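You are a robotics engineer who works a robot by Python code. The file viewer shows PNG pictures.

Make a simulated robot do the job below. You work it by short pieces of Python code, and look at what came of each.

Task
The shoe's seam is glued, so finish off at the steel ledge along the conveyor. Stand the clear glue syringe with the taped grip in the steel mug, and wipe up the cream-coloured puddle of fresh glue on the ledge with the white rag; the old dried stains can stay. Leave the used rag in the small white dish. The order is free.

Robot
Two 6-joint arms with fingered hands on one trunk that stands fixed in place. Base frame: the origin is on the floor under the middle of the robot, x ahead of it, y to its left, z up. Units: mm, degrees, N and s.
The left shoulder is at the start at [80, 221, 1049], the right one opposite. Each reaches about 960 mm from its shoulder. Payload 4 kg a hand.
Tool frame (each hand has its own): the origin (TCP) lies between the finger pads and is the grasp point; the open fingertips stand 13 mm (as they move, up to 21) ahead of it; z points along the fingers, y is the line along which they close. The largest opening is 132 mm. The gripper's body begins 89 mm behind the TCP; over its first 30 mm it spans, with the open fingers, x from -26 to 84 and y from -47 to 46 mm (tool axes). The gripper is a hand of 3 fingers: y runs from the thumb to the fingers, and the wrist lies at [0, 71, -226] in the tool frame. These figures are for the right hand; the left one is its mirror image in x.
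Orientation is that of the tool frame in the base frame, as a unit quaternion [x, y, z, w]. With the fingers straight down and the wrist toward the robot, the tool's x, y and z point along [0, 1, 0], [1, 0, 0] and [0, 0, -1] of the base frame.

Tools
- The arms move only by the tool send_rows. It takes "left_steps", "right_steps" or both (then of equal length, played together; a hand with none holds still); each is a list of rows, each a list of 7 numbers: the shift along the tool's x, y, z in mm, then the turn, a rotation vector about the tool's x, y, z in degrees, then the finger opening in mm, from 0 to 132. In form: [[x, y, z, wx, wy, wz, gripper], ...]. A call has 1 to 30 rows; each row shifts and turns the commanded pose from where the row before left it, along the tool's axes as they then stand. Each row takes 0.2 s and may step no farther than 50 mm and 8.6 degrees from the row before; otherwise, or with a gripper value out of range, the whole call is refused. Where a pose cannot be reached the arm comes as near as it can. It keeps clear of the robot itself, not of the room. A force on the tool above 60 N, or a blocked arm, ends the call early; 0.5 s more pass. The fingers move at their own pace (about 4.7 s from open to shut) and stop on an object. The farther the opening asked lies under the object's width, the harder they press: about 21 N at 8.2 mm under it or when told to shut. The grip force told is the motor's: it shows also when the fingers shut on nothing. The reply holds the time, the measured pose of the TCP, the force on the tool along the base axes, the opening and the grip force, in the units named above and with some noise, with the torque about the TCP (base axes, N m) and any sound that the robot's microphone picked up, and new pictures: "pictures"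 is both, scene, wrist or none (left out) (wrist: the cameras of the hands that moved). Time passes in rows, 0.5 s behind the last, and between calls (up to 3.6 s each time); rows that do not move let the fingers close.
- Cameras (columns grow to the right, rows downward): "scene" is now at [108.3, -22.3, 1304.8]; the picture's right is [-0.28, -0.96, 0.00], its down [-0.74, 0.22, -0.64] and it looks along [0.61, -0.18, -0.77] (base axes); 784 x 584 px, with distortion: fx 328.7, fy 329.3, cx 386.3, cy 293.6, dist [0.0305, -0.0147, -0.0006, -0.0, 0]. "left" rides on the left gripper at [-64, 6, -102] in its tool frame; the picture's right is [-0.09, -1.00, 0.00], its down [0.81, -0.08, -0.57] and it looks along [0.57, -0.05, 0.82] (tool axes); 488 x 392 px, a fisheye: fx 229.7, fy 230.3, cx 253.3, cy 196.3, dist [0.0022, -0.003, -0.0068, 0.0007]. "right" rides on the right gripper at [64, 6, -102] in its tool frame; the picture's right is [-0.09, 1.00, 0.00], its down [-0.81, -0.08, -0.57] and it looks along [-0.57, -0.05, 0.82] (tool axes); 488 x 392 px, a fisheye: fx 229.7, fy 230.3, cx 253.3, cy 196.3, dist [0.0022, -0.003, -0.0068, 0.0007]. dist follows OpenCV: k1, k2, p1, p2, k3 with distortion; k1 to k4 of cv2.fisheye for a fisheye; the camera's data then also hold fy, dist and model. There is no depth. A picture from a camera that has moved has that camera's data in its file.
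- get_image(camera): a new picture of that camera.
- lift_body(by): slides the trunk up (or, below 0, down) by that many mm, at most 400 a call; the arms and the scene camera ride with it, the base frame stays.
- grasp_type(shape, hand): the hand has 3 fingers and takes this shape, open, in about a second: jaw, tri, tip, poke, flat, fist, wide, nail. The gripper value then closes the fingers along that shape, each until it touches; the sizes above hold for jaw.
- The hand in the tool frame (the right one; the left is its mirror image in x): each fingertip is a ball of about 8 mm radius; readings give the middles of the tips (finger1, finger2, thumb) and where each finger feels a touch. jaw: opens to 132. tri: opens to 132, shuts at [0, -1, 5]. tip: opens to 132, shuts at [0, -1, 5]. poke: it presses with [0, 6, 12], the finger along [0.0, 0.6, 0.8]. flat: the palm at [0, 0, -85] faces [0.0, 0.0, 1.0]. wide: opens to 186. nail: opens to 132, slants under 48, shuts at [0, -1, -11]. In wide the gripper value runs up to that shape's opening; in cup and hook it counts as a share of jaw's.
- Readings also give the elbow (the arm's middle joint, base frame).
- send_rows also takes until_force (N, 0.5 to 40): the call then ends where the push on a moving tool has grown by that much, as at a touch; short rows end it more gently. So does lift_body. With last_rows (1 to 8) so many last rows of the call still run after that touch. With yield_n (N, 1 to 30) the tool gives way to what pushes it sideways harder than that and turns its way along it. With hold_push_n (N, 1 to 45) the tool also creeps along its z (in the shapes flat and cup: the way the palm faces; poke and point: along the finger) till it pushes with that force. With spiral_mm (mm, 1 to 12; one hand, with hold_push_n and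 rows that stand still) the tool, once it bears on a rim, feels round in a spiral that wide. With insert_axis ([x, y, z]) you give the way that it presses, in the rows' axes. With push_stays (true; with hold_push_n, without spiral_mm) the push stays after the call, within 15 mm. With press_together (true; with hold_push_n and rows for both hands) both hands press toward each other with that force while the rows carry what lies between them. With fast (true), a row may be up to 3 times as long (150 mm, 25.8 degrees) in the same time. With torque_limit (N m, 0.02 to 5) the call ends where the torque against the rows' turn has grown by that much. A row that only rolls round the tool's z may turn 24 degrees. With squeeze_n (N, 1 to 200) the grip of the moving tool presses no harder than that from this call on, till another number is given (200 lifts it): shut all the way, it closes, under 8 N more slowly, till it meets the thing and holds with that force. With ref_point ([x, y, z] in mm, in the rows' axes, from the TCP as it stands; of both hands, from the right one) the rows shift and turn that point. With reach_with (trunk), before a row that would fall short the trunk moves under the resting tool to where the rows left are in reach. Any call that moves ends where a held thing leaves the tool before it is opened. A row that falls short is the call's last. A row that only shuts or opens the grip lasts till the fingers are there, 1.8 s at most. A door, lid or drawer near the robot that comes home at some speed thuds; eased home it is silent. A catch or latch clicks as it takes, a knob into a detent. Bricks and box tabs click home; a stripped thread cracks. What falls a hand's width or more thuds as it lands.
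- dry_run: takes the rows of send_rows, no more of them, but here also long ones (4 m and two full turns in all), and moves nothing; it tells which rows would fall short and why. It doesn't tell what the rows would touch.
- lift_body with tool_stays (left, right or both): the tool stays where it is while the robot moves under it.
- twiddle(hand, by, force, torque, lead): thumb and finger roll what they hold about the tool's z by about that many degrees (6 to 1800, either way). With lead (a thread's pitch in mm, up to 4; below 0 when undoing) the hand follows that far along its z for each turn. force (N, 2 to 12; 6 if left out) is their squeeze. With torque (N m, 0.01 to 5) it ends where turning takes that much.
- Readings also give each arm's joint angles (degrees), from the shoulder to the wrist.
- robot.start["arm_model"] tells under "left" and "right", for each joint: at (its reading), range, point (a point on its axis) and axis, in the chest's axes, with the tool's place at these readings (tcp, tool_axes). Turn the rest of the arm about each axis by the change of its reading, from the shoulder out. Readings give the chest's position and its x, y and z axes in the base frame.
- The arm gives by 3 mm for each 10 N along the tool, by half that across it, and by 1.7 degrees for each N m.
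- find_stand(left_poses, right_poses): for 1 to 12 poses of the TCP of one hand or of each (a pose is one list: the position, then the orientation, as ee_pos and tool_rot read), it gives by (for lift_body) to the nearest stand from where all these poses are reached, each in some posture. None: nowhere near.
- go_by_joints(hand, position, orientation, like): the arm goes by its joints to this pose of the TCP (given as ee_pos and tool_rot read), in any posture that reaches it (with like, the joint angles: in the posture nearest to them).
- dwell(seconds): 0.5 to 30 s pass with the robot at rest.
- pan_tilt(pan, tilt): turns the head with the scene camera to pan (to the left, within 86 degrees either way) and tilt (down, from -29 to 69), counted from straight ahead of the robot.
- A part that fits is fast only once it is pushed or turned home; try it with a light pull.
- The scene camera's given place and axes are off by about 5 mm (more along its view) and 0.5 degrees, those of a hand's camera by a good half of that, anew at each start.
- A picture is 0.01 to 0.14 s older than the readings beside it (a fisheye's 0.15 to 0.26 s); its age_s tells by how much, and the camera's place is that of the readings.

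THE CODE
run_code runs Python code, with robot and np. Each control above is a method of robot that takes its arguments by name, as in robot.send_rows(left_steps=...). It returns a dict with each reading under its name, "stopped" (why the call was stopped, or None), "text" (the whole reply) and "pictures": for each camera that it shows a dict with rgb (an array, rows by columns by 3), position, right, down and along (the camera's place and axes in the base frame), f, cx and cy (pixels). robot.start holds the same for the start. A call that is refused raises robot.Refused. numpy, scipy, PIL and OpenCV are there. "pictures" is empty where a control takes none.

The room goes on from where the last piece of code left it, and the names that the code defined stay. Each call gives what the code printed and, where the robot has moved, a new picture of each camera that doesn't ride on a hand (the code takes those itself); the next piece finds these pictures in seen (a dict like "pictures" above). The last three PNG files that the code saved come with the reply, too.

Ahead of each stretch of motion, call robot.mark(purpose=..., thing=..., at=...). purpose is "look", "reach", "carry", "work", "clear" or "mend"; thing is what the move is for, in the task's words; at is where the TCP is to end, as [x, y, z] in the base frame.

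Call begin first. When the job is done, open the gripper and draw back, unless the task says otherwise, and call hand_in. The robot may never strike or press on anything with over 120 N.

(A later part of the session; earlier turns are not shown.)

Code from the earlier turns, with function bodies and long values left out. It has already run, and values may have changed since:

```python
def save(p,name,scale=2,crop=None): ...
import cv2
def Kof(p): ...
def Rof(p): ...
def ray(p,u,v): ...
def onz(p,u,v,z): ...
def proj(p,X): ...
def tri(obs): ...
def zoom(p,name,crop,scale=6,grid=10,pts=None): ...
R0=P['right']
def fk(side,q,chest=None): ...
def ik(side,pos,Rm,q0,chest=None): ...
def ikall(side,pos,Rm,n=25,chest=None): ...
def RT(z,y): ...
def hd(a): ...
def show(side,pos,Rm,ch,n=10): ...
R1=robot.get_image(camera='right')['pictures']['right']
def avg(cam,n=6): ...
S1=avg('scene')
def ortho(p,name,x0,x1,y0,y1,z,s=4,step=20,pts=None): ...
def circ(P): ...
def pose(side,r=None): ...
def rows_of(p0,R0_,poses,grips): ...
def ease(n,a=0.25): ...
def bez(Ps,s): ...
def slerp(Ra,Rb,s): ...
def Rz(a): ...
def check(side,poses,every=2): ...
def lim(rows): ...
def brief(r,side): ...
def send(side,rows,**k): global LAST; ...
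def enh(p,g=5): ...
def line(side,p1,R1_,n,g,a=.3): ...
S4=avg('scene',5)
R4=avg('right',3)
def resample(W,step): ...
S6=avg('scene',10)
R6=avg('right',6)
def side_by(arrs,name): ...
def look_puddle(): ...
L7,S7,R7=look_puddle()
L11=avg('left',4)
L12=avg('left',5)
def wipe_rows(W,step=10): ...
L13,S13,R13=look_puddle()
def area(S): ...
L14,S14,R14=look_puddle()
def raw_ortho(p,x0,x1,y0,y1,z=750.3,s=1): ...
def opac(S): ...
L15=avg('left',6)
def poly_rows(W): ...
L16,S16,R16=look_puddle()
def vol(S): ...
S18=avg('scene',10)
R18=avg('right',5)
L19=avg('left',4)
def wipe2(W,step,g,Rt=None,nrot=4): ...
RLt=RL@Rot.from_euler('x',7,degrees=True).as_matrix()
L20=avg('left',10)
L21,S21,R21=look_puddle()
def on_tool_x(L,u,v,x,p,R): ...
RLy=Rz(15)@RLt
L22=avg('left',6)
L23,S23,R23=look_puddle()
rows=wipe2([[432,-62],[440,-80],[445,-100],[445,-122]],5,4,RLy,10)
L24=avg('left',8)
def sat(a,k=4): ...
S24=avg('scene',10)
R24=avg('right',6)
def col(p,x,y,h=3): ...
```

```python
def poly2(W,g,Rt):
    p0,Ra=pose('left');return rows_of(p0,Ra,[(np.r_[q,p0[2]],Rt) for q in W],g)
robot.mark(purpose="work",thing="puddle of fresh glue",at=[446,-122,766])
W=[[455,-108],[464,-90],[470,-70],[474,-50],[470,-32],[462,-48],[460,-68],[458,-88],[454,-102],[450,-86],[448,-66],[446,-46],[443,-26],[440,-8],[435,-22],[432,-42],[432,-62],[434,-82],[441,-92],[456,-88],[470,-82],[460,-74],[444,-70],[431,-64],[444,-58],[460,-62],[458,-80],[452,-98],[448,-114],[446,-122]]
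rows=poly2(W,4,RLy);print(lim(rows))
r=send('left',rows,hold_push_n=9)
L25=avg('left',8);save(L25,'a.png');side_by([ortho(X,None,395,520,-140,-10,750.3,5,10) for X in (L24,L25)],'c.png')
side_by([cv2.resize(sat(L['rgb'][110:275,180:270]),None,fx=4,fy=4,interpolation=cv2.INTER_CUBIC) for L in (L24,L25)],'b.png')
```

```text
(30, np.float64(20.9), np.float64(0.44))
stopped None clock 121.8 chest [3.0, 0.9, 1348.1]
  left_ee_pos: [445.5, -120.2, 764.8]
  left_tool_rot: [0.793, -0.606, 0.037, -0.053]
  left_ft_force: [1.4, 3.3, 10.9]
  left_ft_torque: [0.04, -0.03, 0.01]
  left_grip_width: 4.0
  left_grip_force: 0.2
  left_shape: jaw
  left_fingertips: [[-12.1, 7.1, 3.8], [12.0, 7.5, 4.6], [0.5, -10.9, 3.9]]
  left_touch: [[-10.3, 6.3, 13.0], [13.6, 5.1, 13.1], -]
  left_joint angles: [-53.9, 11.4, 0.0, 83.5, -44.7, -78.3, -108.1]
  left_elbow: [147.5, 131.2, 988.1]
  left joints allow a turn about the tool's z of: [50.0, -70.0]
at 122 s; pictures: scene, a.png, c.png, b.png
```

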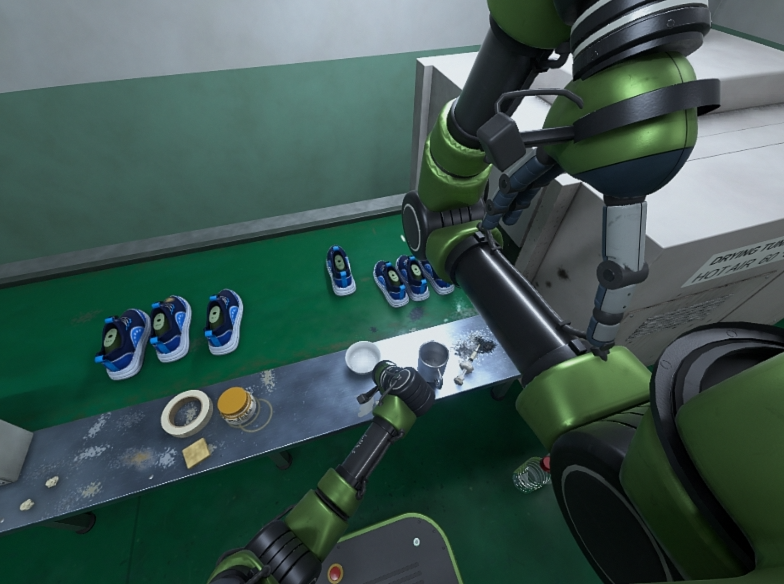

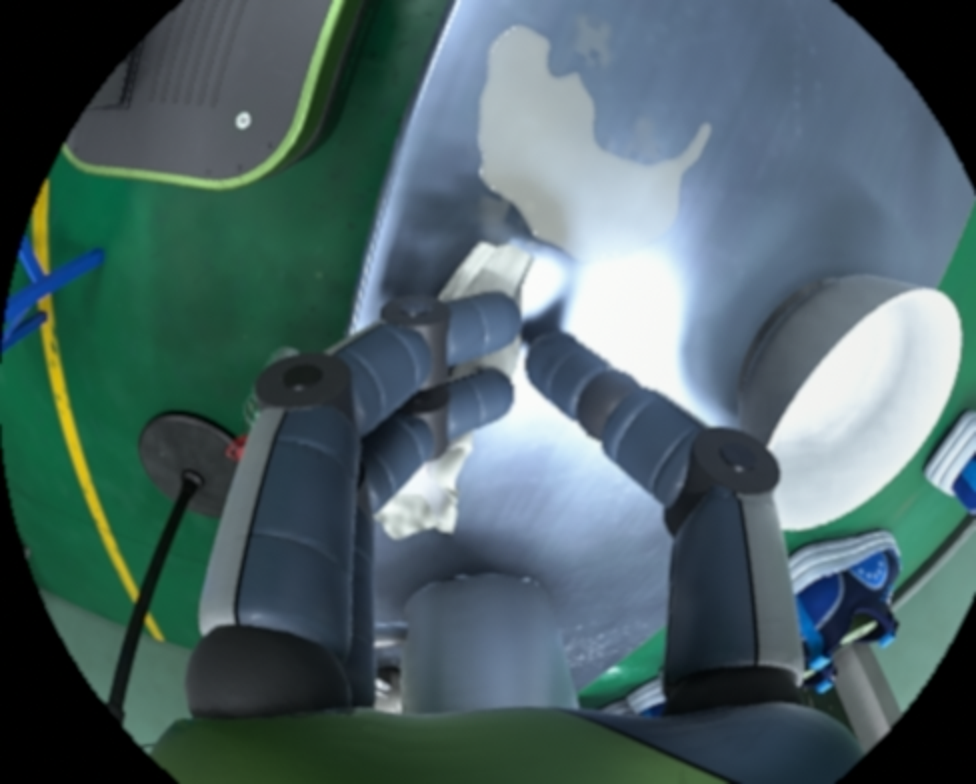

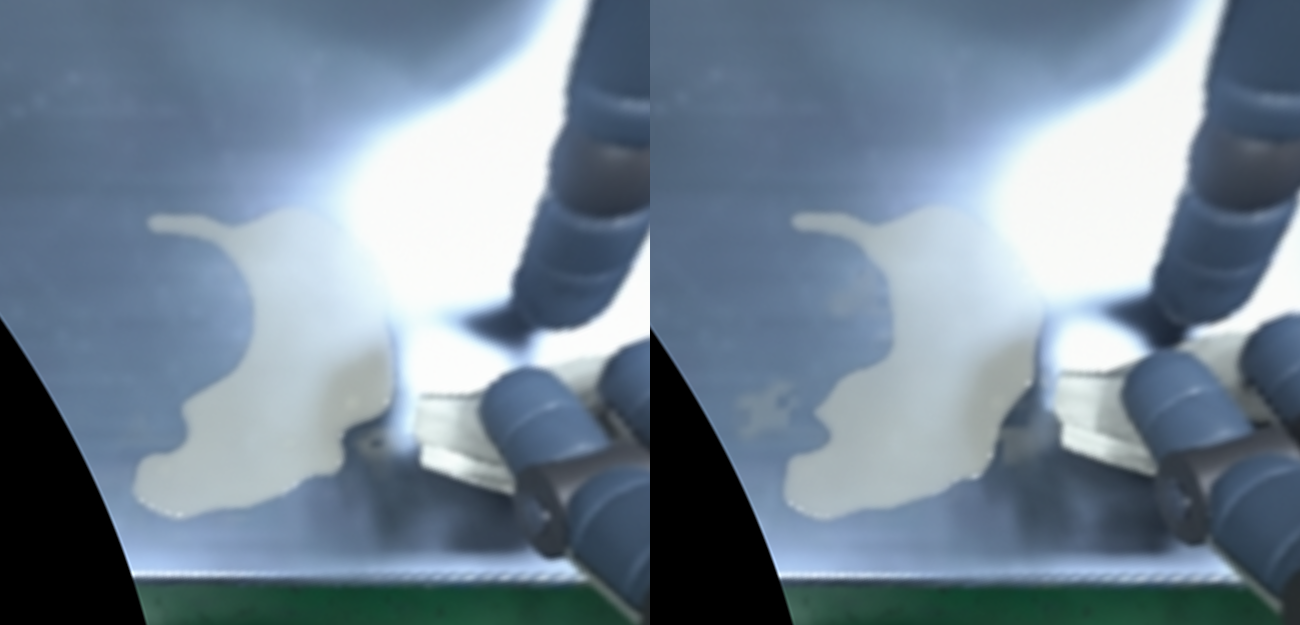

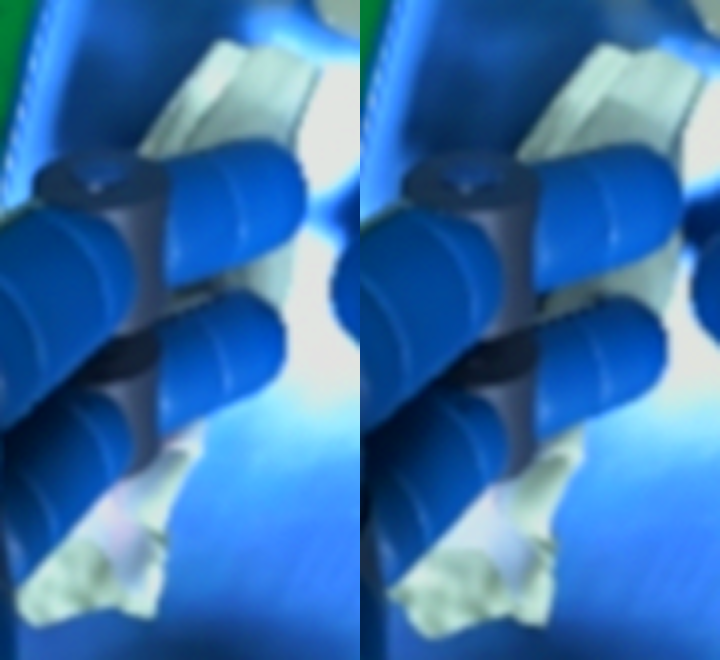

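```python
for L in (L24,L25): print(col(L,424,-46),col(L,435,-60),col(L,470,-63,2),col(L,455,-40))
q=dict(L25);q['rgb']=sat(L25['rgb'],3)
ortho(q,'a.png',395,520,-240,-60,753,6,10)
R25=avg('right',6);ortho(R25,'b.png',395,520,-240,-60,753,6,10)
```

```text
[176.56 188.27 191.83] [178.83 191.78 195.56] [190.33 206.91 217.76] [101.14 123.96 151.95]
[169.2  181.12 185.46] [175.47 188.33 191.83] [187.08 203.05 214.81] [ 99.14 121.56 148.76]
at 122 s; pictures: a.png, b.png
```

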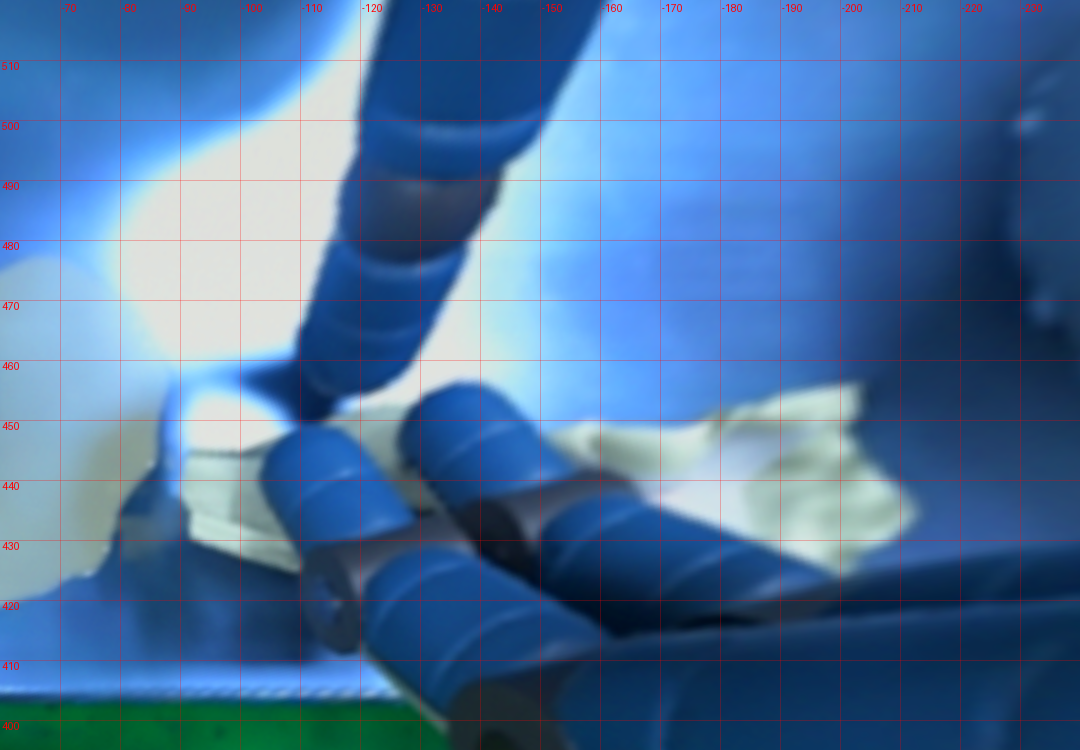

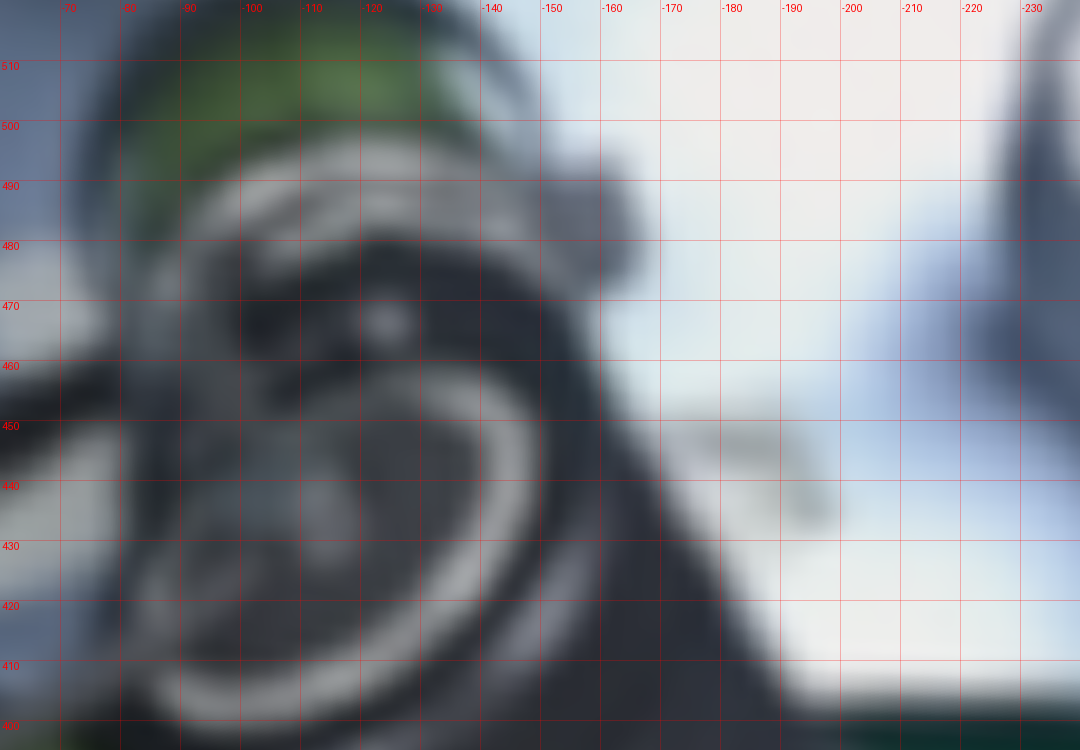

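```python
robot.mark(purpose="reach",thing="white rag",at=[449,-166,766])
p0,Ra=pose('left')
ps=[(bez([p0,p0+[0,0,28],[449,-166,796],[449,-166,779]],s),RLy) for s in ease(7,.25)]
r=send('left',rows_of(p0,Ra,ps,4))
L26=avg('left',6)
q=dict(L26);q['rgb']=sat(L26['rgb'],3)
ortho(q,'a.png',395,520,-240,-60,753,6,10);save(L26,'b.png')
```

```text
stopped None clock 123.8 chest [2.9, -0.5, 1347.8]
  left_ee_pos: [448.4, -166.6, 774.4]
  left_tool_rot: [0.791, -0.609, 0.04, -0.048]
  left_ft_force: [0.6, -0.1, -0.3]
  left_ft_torque: [0.04, 0.0, 0.0]
  left_grip_width: 4.5
  left_grip_force: 0.1
  left_shape: jaw
  left_fingertips: [[-12.3, 9.4, 5.5], [11.9, 10.5, 5.4], [0.5, -10.9, 3.9]]
  left_joint angles: [-56.6, 17.5, 0.0, 77.0, -44.9, -79.4, -106.1]
  left_elbow: [158.0, 95.4, 1003.1]
  left joints allow a turn about the tool's z of: [50.0, -70.0]
at 124 s; pictures: scene, a.png, b.png
```

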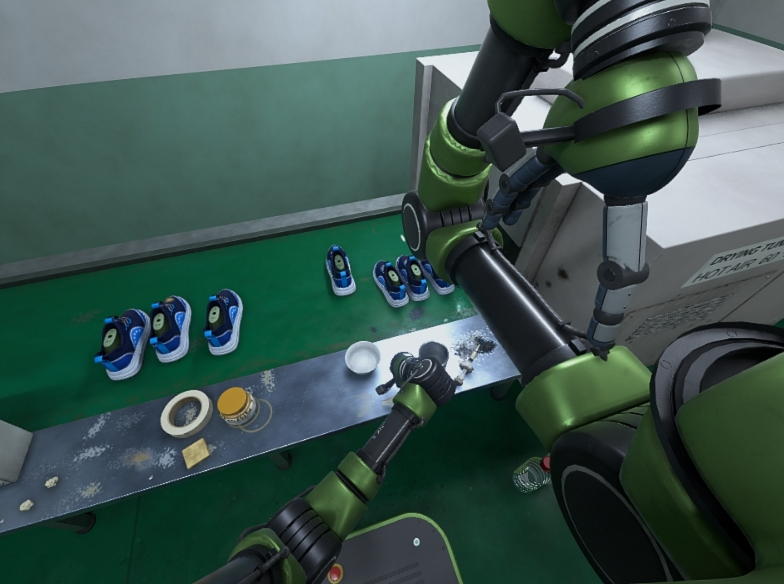

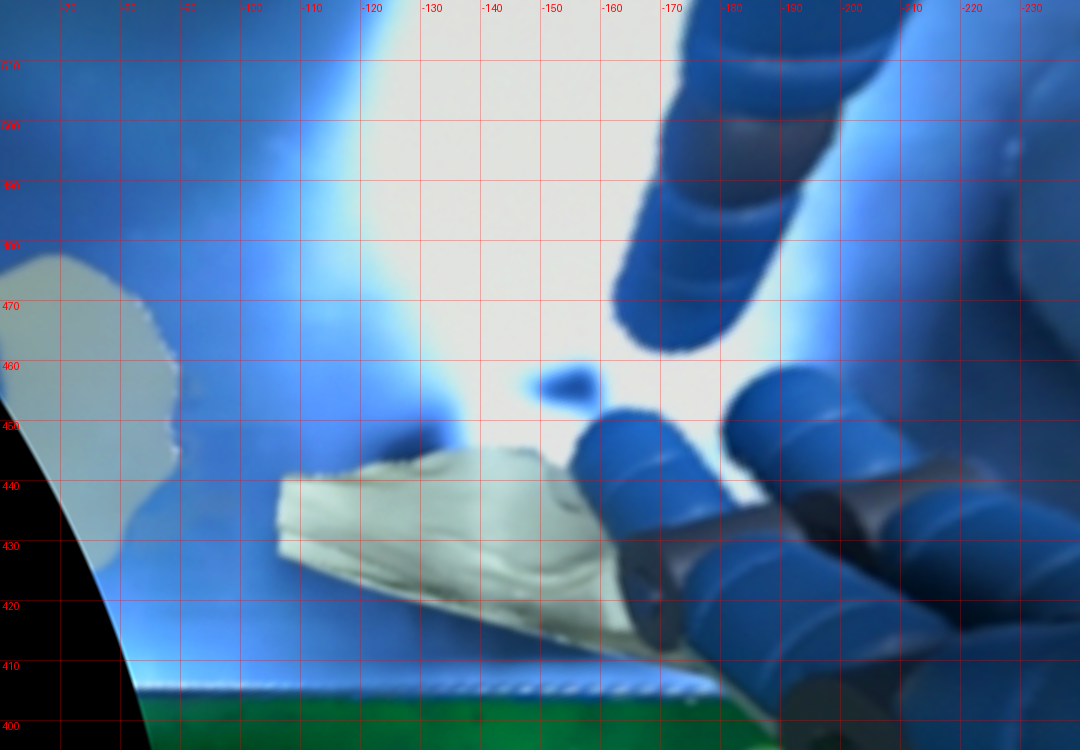

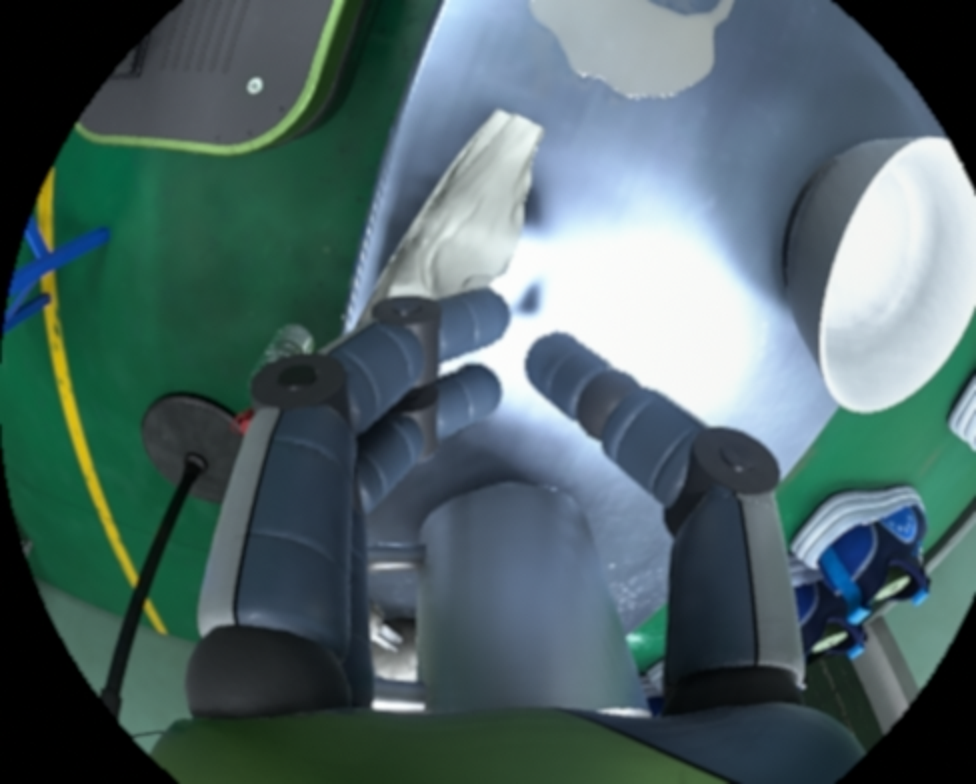

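```python
robot.mark(purpose="reach",thing="white rag",at=[433,-177,766])
p0,Ra=pose('left')
ps=[(bez([p0,p0+[-4,-3,10],[433,-177,779]],s),slerp(Ra,RLt,s)) for s in ease(4,.25)]
r=send('left',rows_of(p0,Ra,ps,4))
L27=avg('left',6)
q=dict(L27);q['rgb']=sat(L27['rgb'],3)
ortho(q,'a.png',385,520,-240,-60,753,6,10);save(L27,'b.png')
R27=avg('right',6);ortho(R27,'c.png',385,520,-240,-60,753,6,10)
```

```text
stopped None clock 125.1 chest [2.8, -0.5, 1347.8]
  left_ee_pos: [433.5, -176.2, 778.9]
  left_tool_rot: [-0.706, 0.706, -0.04, 0.044]
  left_ft_force: [-0.5, -0.1, 0.0]
  left_ft_torque: [-0.02, 0.0, 0.0]
  left_grip_width: 4.5
  left_grip_force: 0.0
  left_shape: jaw
  left_fingertips: [[-12.3, 9.4, 5.5], [11.9, 10.5, 5.4], [0.5, -10.9, 3.9]]
  left_joint angles: [-57.5, 14.1, 0.0, 82.6, -40.3, -72.1, -118.4]
  left_elbow: [150.5, 111.1, 993.4]
  left joints allow a turn about the tool's z of: [40.0, -80.0]
at 125 s; pictures: scene, a.png, b.png, c.png
```

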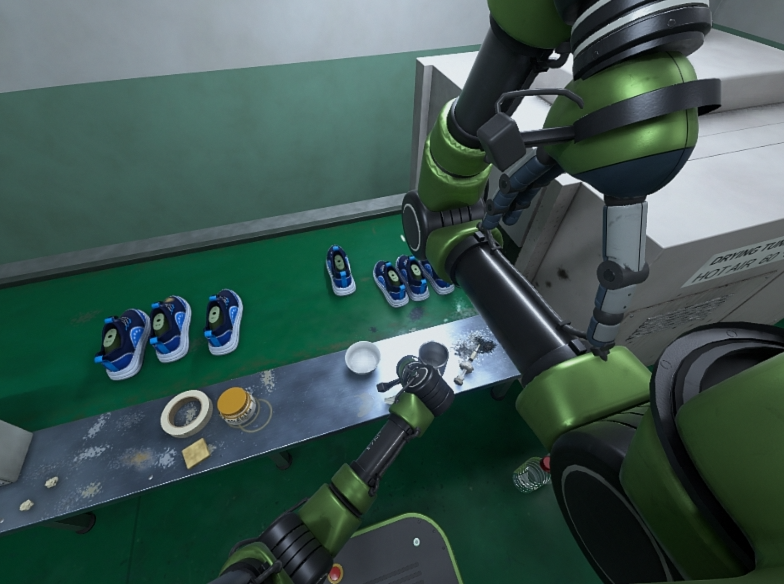

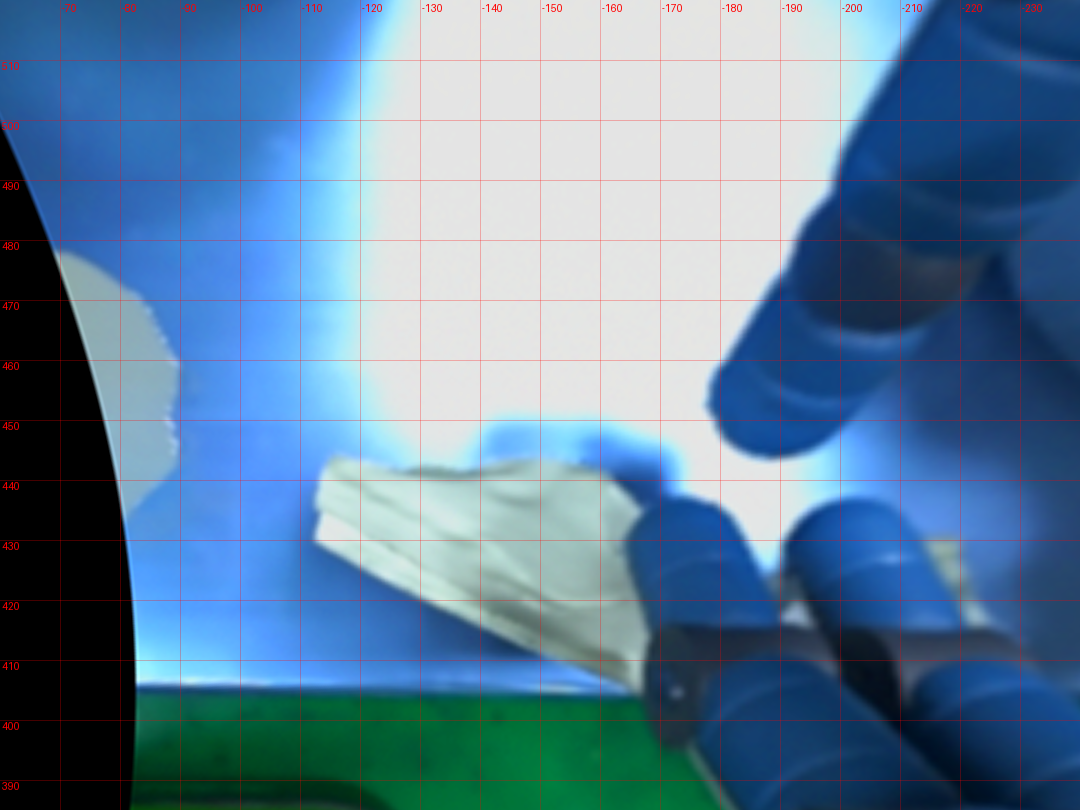

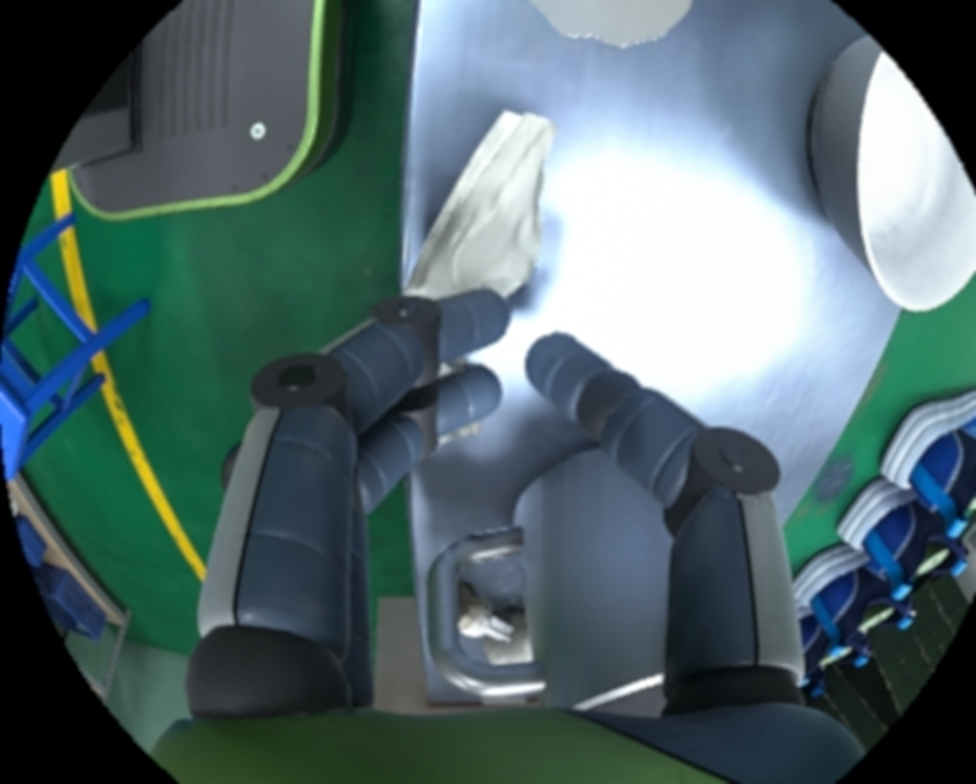

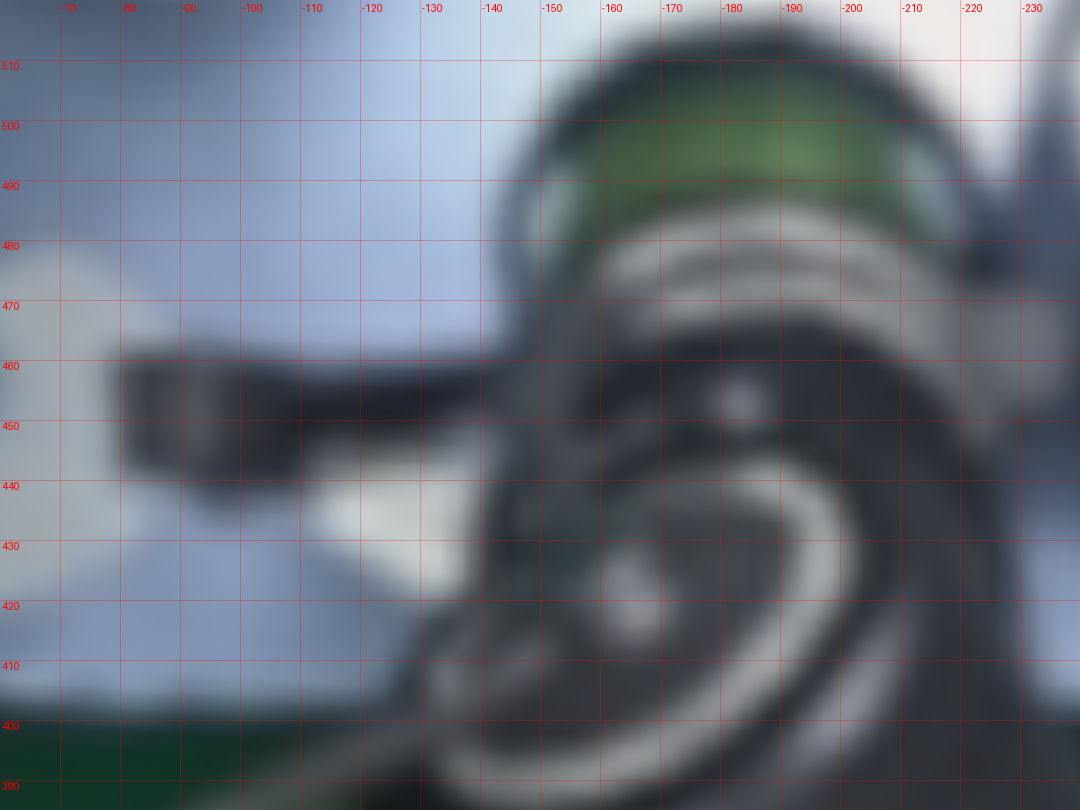

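```python
rows=line('left',[429,-179,769],RLt,3,4,0)+[[0,0,0,0,0,0,4]]*3
r=send('left',rows,hold_push_n=4)
robot.mark(purpose="work",thing="puddle of fresh glue",at=[458,-150,766])
rows=wipe2([[442,-172],[454,-160],[458,-150]],7,4,RLt);print(lim(rows))
r=send('left',rows,hold_push_n=3)
L28=avg('left',6)
q=dict(L28);q['rgb']=sat(L28['rgb'],3)
ortho(q,'a.png',385,520,-220,-40,753,6,10);save(L28,'b.png')
```

```text
stopped None clock 126.7 chest [2.4, -0.1, 1347.8]
  left_ee_pos: [428.9, -180.2, 765.0]
  left_tool_rot: [0.706, -0.706, 0.045, -0.041]
  left_ft_force: [-0.9, 2.8, 4.4]
  left_mean force: [-0.88, 1.29, 4.28]
  left_ft_torque: [0.02, 0.02, -0.02]
  left_grip_width: 4.5
  left_grip_force: 0.1
  left_shape: jaw
  left_fingertips: [[-11.5, 8.9, 4.4], [12.2, 8.9, 4.9], [0.5, -10.9, 3.9]]
  left_joint angles: [-58.1, 13.9, 0.0, 80.5, -41.1, -70.3, -116.1]
  left_elbow: [146.1, 113.9, 994.2]
  left joints allow a turn about the tool's z of: [40.0, -90.0]
(7, np.float64(6.2), np.float64(0.08))
stopped None clock 128.7 chest [2.9, -0.2, 1347.8]
  left_ee_pos: [456.6, -148.9, 766.2]
  left_tool_rot: [-0.705, 0.706, -0.045, 0.04]
  left_ft_force: [-0.6, -0.2, 0.8]
  left_ft_torque: [-0.03, -0.02, 0.0]
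  left_grip_width: 4.8
  left_grip_force: 0.0
  left_shape: jaw
  left_fingertips: [[-12.0, 10.6, 5.8], [12.3, 9.6, 5.4], [0.5, -10.9, 3.9]]
  left_joint angles: [-53.0, 12.4, 0.0, 82.7, -39.0, -67.6, -120.7]
  left_elbow: [148.7, 126.2, 992.9]
  left joints allow a turn about the tool's z of: [40.0, -90.0]
at 129 s; pictures: scene, a.png, b.png
```

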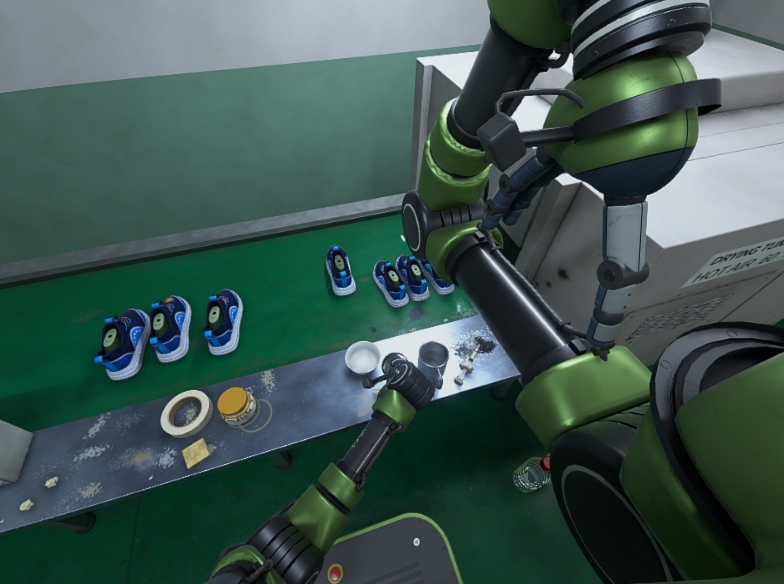

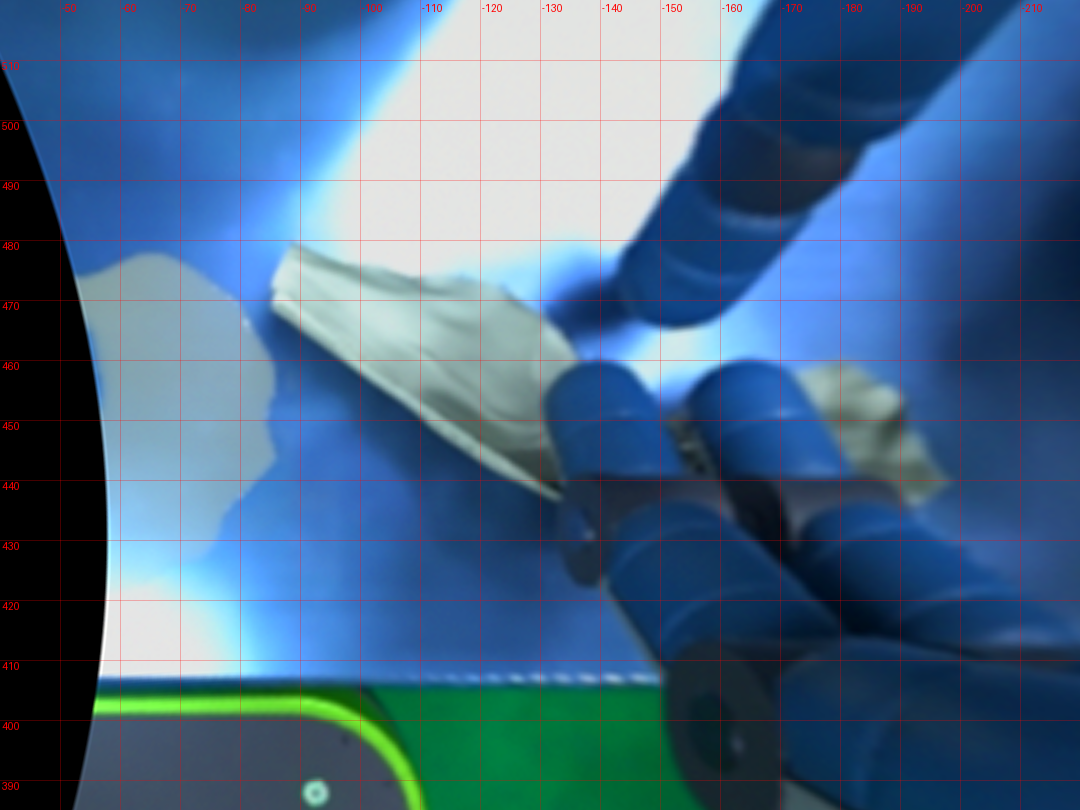

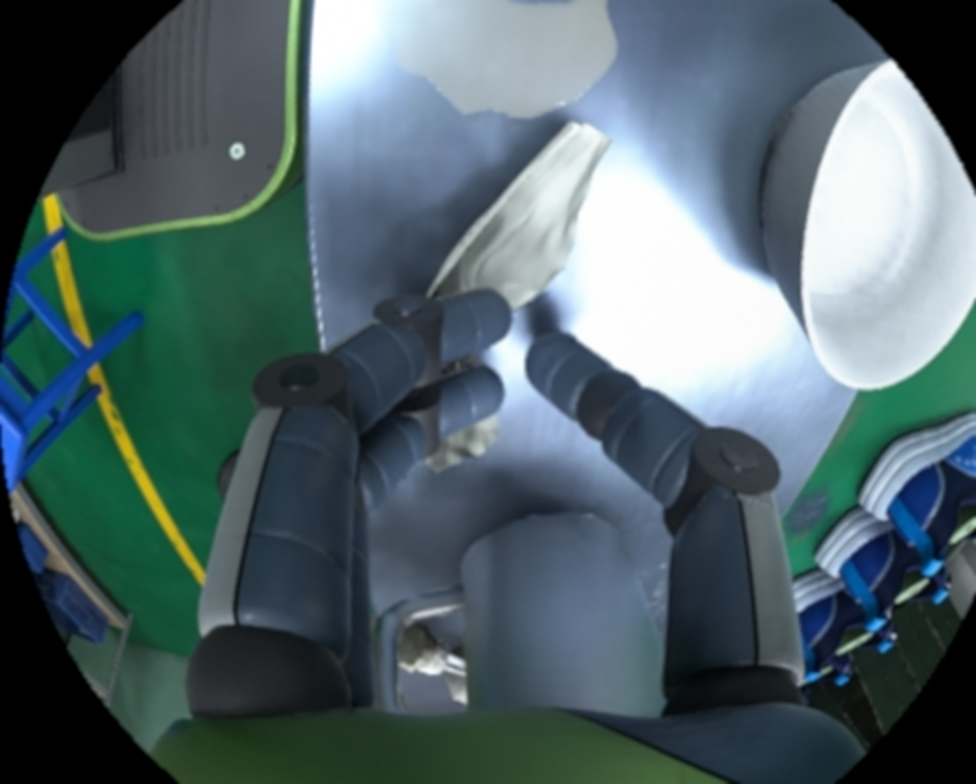

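```python
robot.mark(purpose="work",thing="puddle of fresh glue",at=[455,28,766])
rows=wipe2([[466,-115],[469,-88],[465,-72],[452,-70],[441,-62],[437,-42],[443,-8],[455,28]],7,4,RLt);print(lim(rows))
r=send('left',rows,hold_push_n=3)
L29,S29,R29=look_puddle();print(vol(S29));zoom(L29,'c.png',(150,40,330,320),4)
```

```text
(29, np.float64(6.9), np.float64(0.11))
stopped None clock 135.0 chest [2.9, -0.3, 1348.8]
  left_ee_pos: [456.5, 26.9, 767.3]
  left_tool_rot: [-0.705, 0.706, -0.04, 0.044]
  left_ft_force: [0.3, -0.4, 1.1]
  left_ft_torque: [0.03, -0.04, 0.02]
  left_grip_width: 4.6
  left_grip_force: 0.0
  left_shape: jaw
  left_fingertips: [[-11.9, 9.5, 5.4], [12.3, 9.6, 5.4], [0.5, -10.9, 3.9]]
  left_joint angles: [-35.1, -6.7, 0.0, 104.9, -29.1, -60.4, -139.3]
  left_elbow: [72.3, 222.4, 970.1]
  left joints allow a turn about the tool's z of: [20.0, -90.0]
[116.03 139.83 171.87] [ 88.54 109.58 138.29]
(850, 0.01, 1582)
at 135 s; pictures: scene, a.png, b.png, c.png
```

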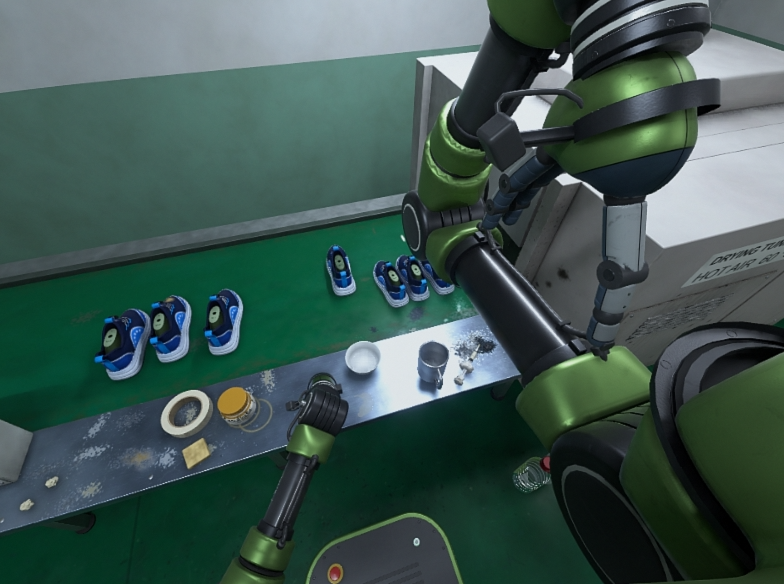

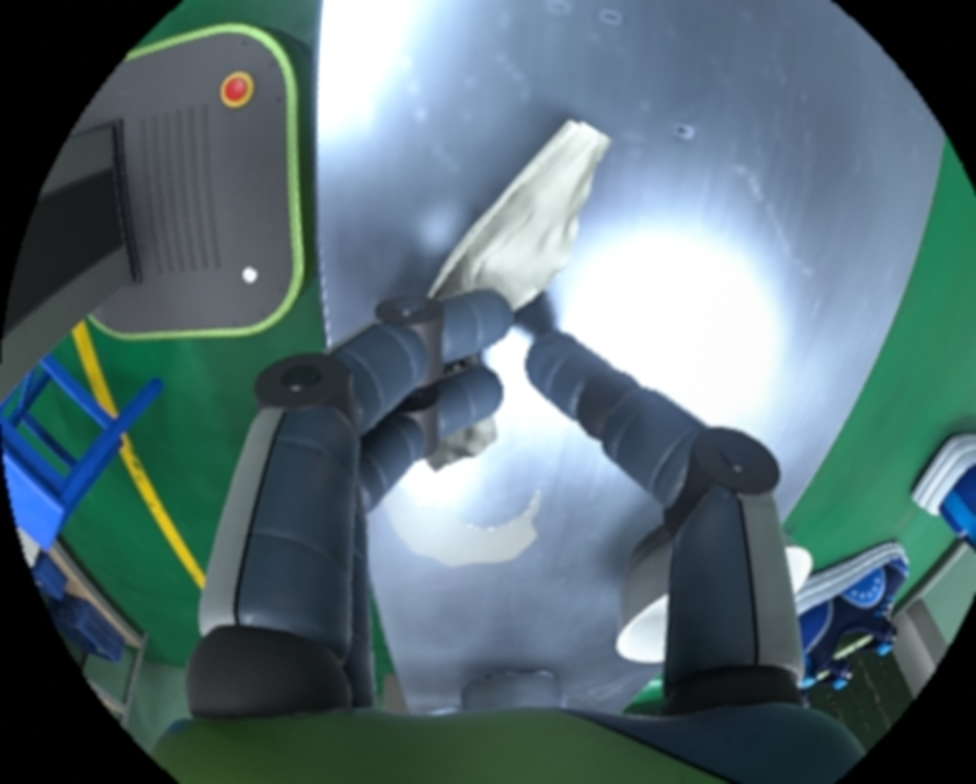

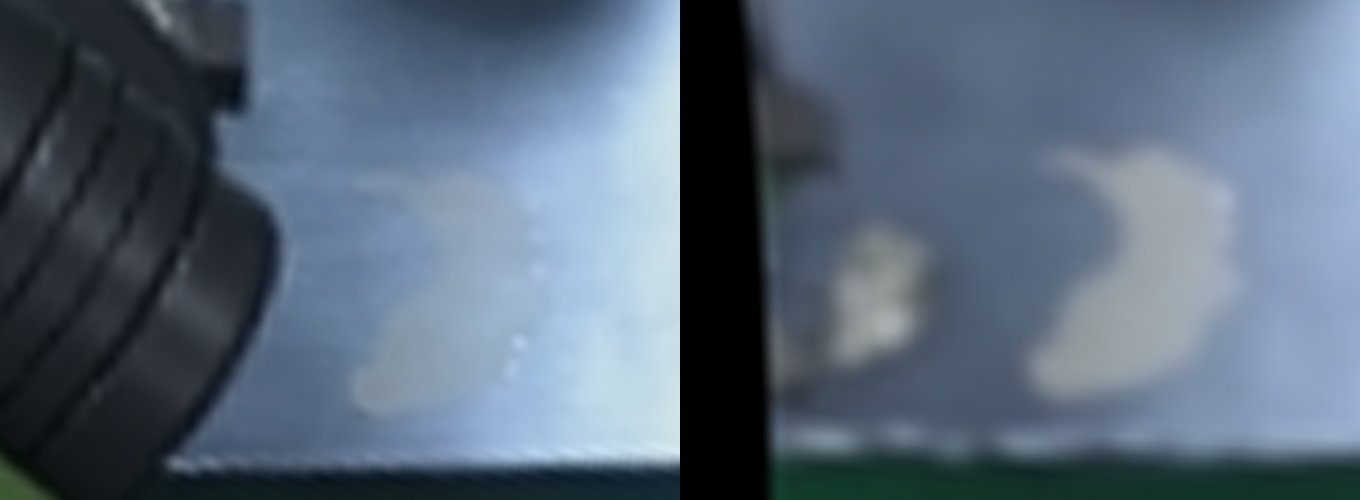

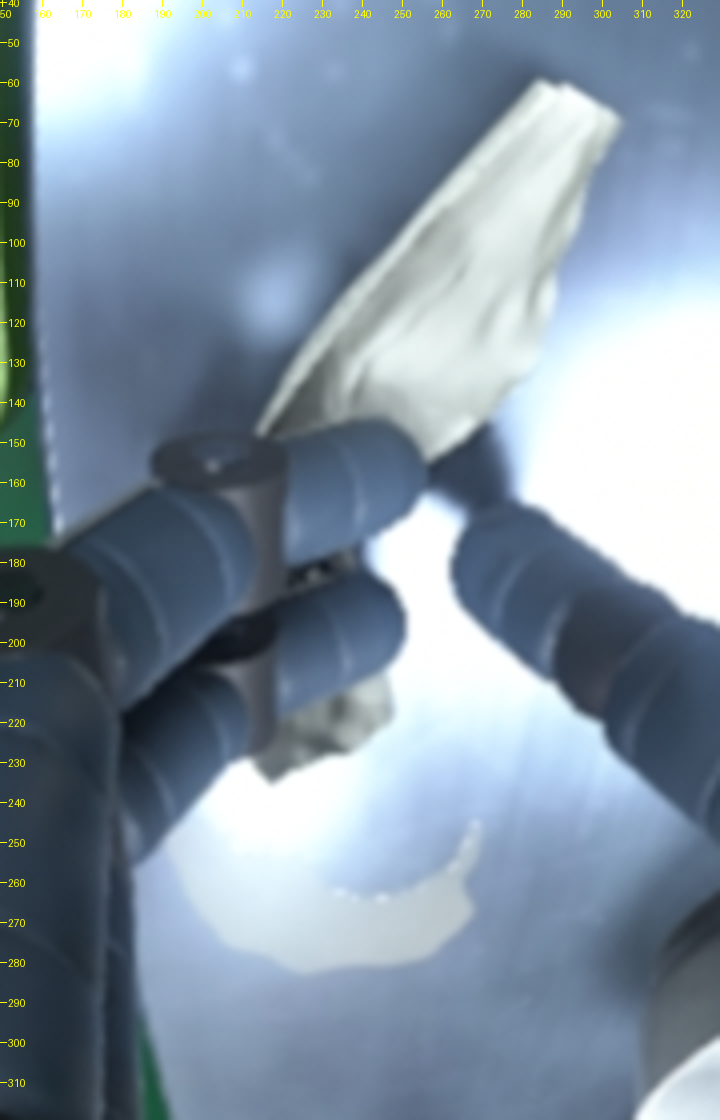

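```python
S29=avg('scene',16);R29=avg('right',12)
for n,S in dict(S4=S4,S7=S7,S13=S13,S14=S14,S16=S16,S18=S18,S21=S21,S29=S29).items():
    print(n,col(S,431,-55),col(S,436,-62),col(S,450,-68),col(S,466,-68),col(S,450,-100))
for n,S in dict(R4=R4,R13=R13,R14=R14,R16=R16,R18=R18,R21=R21,R29=R29).items():
    print(n,col(S,433,-58),col(S,452,-74),col(S,468,-70),col(S,450,-105))
side_by([cv2.resize(sat(raw_ortho(S,405,495,-105,-15,s=4)[0],3),None,fx=1,fy=1) for S in (S13,S18,S21,S29)],'a.png')
side_by([cv2.resize(sat(raw_ortho(S,405,495,-105,-15,s=4)[0],3),None,fx=1,fy=1) for S in (R13,R18,R21,R29)],'b.png')
```

```text
S4 [142.74 160.06 174.89] [153.48 171.02 183.41] [164.8 179.8 187.4] [163.25 178.26 187.09] [177.02 204.92 230.17]
S7 [140.03 156.92 170.62] [149.83 168.04 181.73] [154.75 173.1  187.95] [144.88 163.93 186.98] [176.91 205.08 230.16]
S13 [149.02 165.48 175.64] [154.08 172.08 184.55] [156.7  175.35 191.3 ] [152.73 170.57 185.21] [177.13 204.72 229.76]
S14 [138.64 156.49 172.79] [146.2  166.15 183.74] [151.05 171.23 191.14] [143.98 163.51 186.92] [176.31 204.33 229.79]
S16 [137.23 155.96 172.4 ] [144.54 164.82 183.1 ] [149.66 170.44 190.96] [142.49 163.09 187.64] [176.35 204.42 229.7 ]
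S18 [137.91 156.71 173.35] [145.23 165.82 184.23] [150.27 171.24 191.71] [143.53 164.13 189.26] [178.05 205.88 230.37]
S21 [142.1  159.76 174.08] [146.44 166.95 183.7 ] [150.2  171.11 191.56] [148.29 167.08 185.89] [177.15 205.39 229.8 ]
S29 [135.48 154.34 171.68] [142.28 163.34 183.32] [147.2  169.18 191.73] [145.04 164.3  185.22] [176.56 204.58 230.12]
R4 [143.25 153.06 159.62] [190.19 195.49 197.62] [183.2  188.16 187.78] [139.11 158.06 191.21]
R13 [177.63 183.97 184.14] [185.14 192.35 194.19] [180.14 185.54 185.91] [147.48 167.38 201.74]
R14 [154.05 160.98 163.97] [164.02 171.91 176.24] [152.19 159.97 167.48] [138.95 157.38 190.62]
R16 [153.5  160.69 164.92] [162.41 170.83 176.07] [149.59 158.56 167.51] [140.28 158.98 192.13]
R18 [156.94 165.73 170.89] [166.59 175.43 182.23] [155.5  163.91 173.63] [145.03 164.7  198.9 ]
R21 [158.62 164.94 165.99] [161.61 169.79 174.21] [159.88 167.29 171.18] [137.46 156.37 189.13]
R29 [150.88 158.44 162.55] [157.86 167.14 174.98] [156.43 164.01 170.41] [139.08 157.35 190.35]
at 135 s; pictures: a.png, b.png
```

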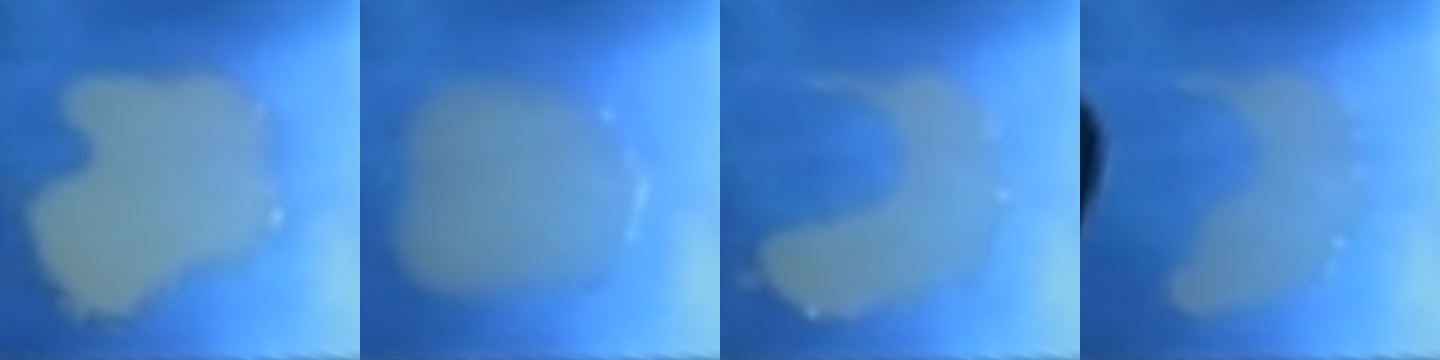

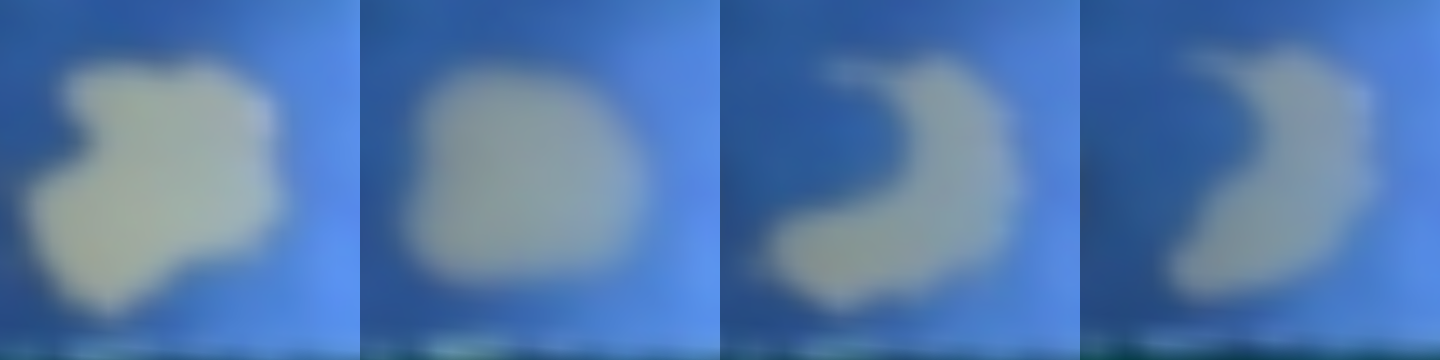

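```python
RLy=Rz(25)@RLt
robot.mark(purpose="work",thing="puddle of fresh glue",at=[457,-74,766])
rows=wipe2([[452,-10],[453,-45],[457,-74]],7,4,RLy,13);print(lim(rows))
r=send('left',rows,hold_push_n=2.5)
L30=avg('left',5);save(L30,'a.png')
S30=avg('scene',12);zoom(S30,'b.png',(405,320,510,405),11)
for n,(u,v,z) in dict(tip=(479.3,343.7,755),b0=(475.5,351,759),piston=(470.5,359,762),grip=(466,366,765),end=(458,381,766)).items(): print(n,onz(S30,u,v,z))
print('cab corner top',tri([(S1,664,248),(R1,314,283)]), 'cab bottom', onz(R1,284,168,0), onz(R0,293,192,0))
```

```text
(15, np.float64(6.8), np.float64(1.93))
stopped None clock 138.5 chest [3.3, -3.2, 1347.8]
  left_ee_pos: [458.1, -74.3, 765.4]
  left_tool_rot: [0.843, -0.533, 0.031, -0.055]
  left_ft_force: [-0.7, 1.7, 2.9]
  left_ft_torque: [0.0, 0.05, 0.0]
  left_grip_width: 4.7
  left_grip_force: 0.0
  left_shape: jaw
  left_fingertips: [[-12.7, 10.2, 5.0], [11.8, 10.9, 5.9], [0.5, -10.9, 3.9]]
  left_joint angles: [-49.6, 9.3, 0.0, 86.7, -45.7, -83.3, -104.8]
  left_elbow: [142.3, 147.5, 986.5]
  left joints allow a turn about the tool's z of: [60.0, -50.0]
tip [ 524.03 -433.85  755.  ]
b0 [ 502.9  -410.12  759.  ]
piston [ 481.93 -383.44  762.  ]
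grip [ 464.19 -360.46  765.  ]
end [ 429.03 -319.98  766.  ]
cab corner top (array([ 349.63, -528.5 , 1261.45]), [1.4, 1.4]) cab bottom [ 417.77 -965.06    0.  ] [ 441.45 -982.33    0.  ]
at 139 s; pictures: scene, a.png, b.png
```

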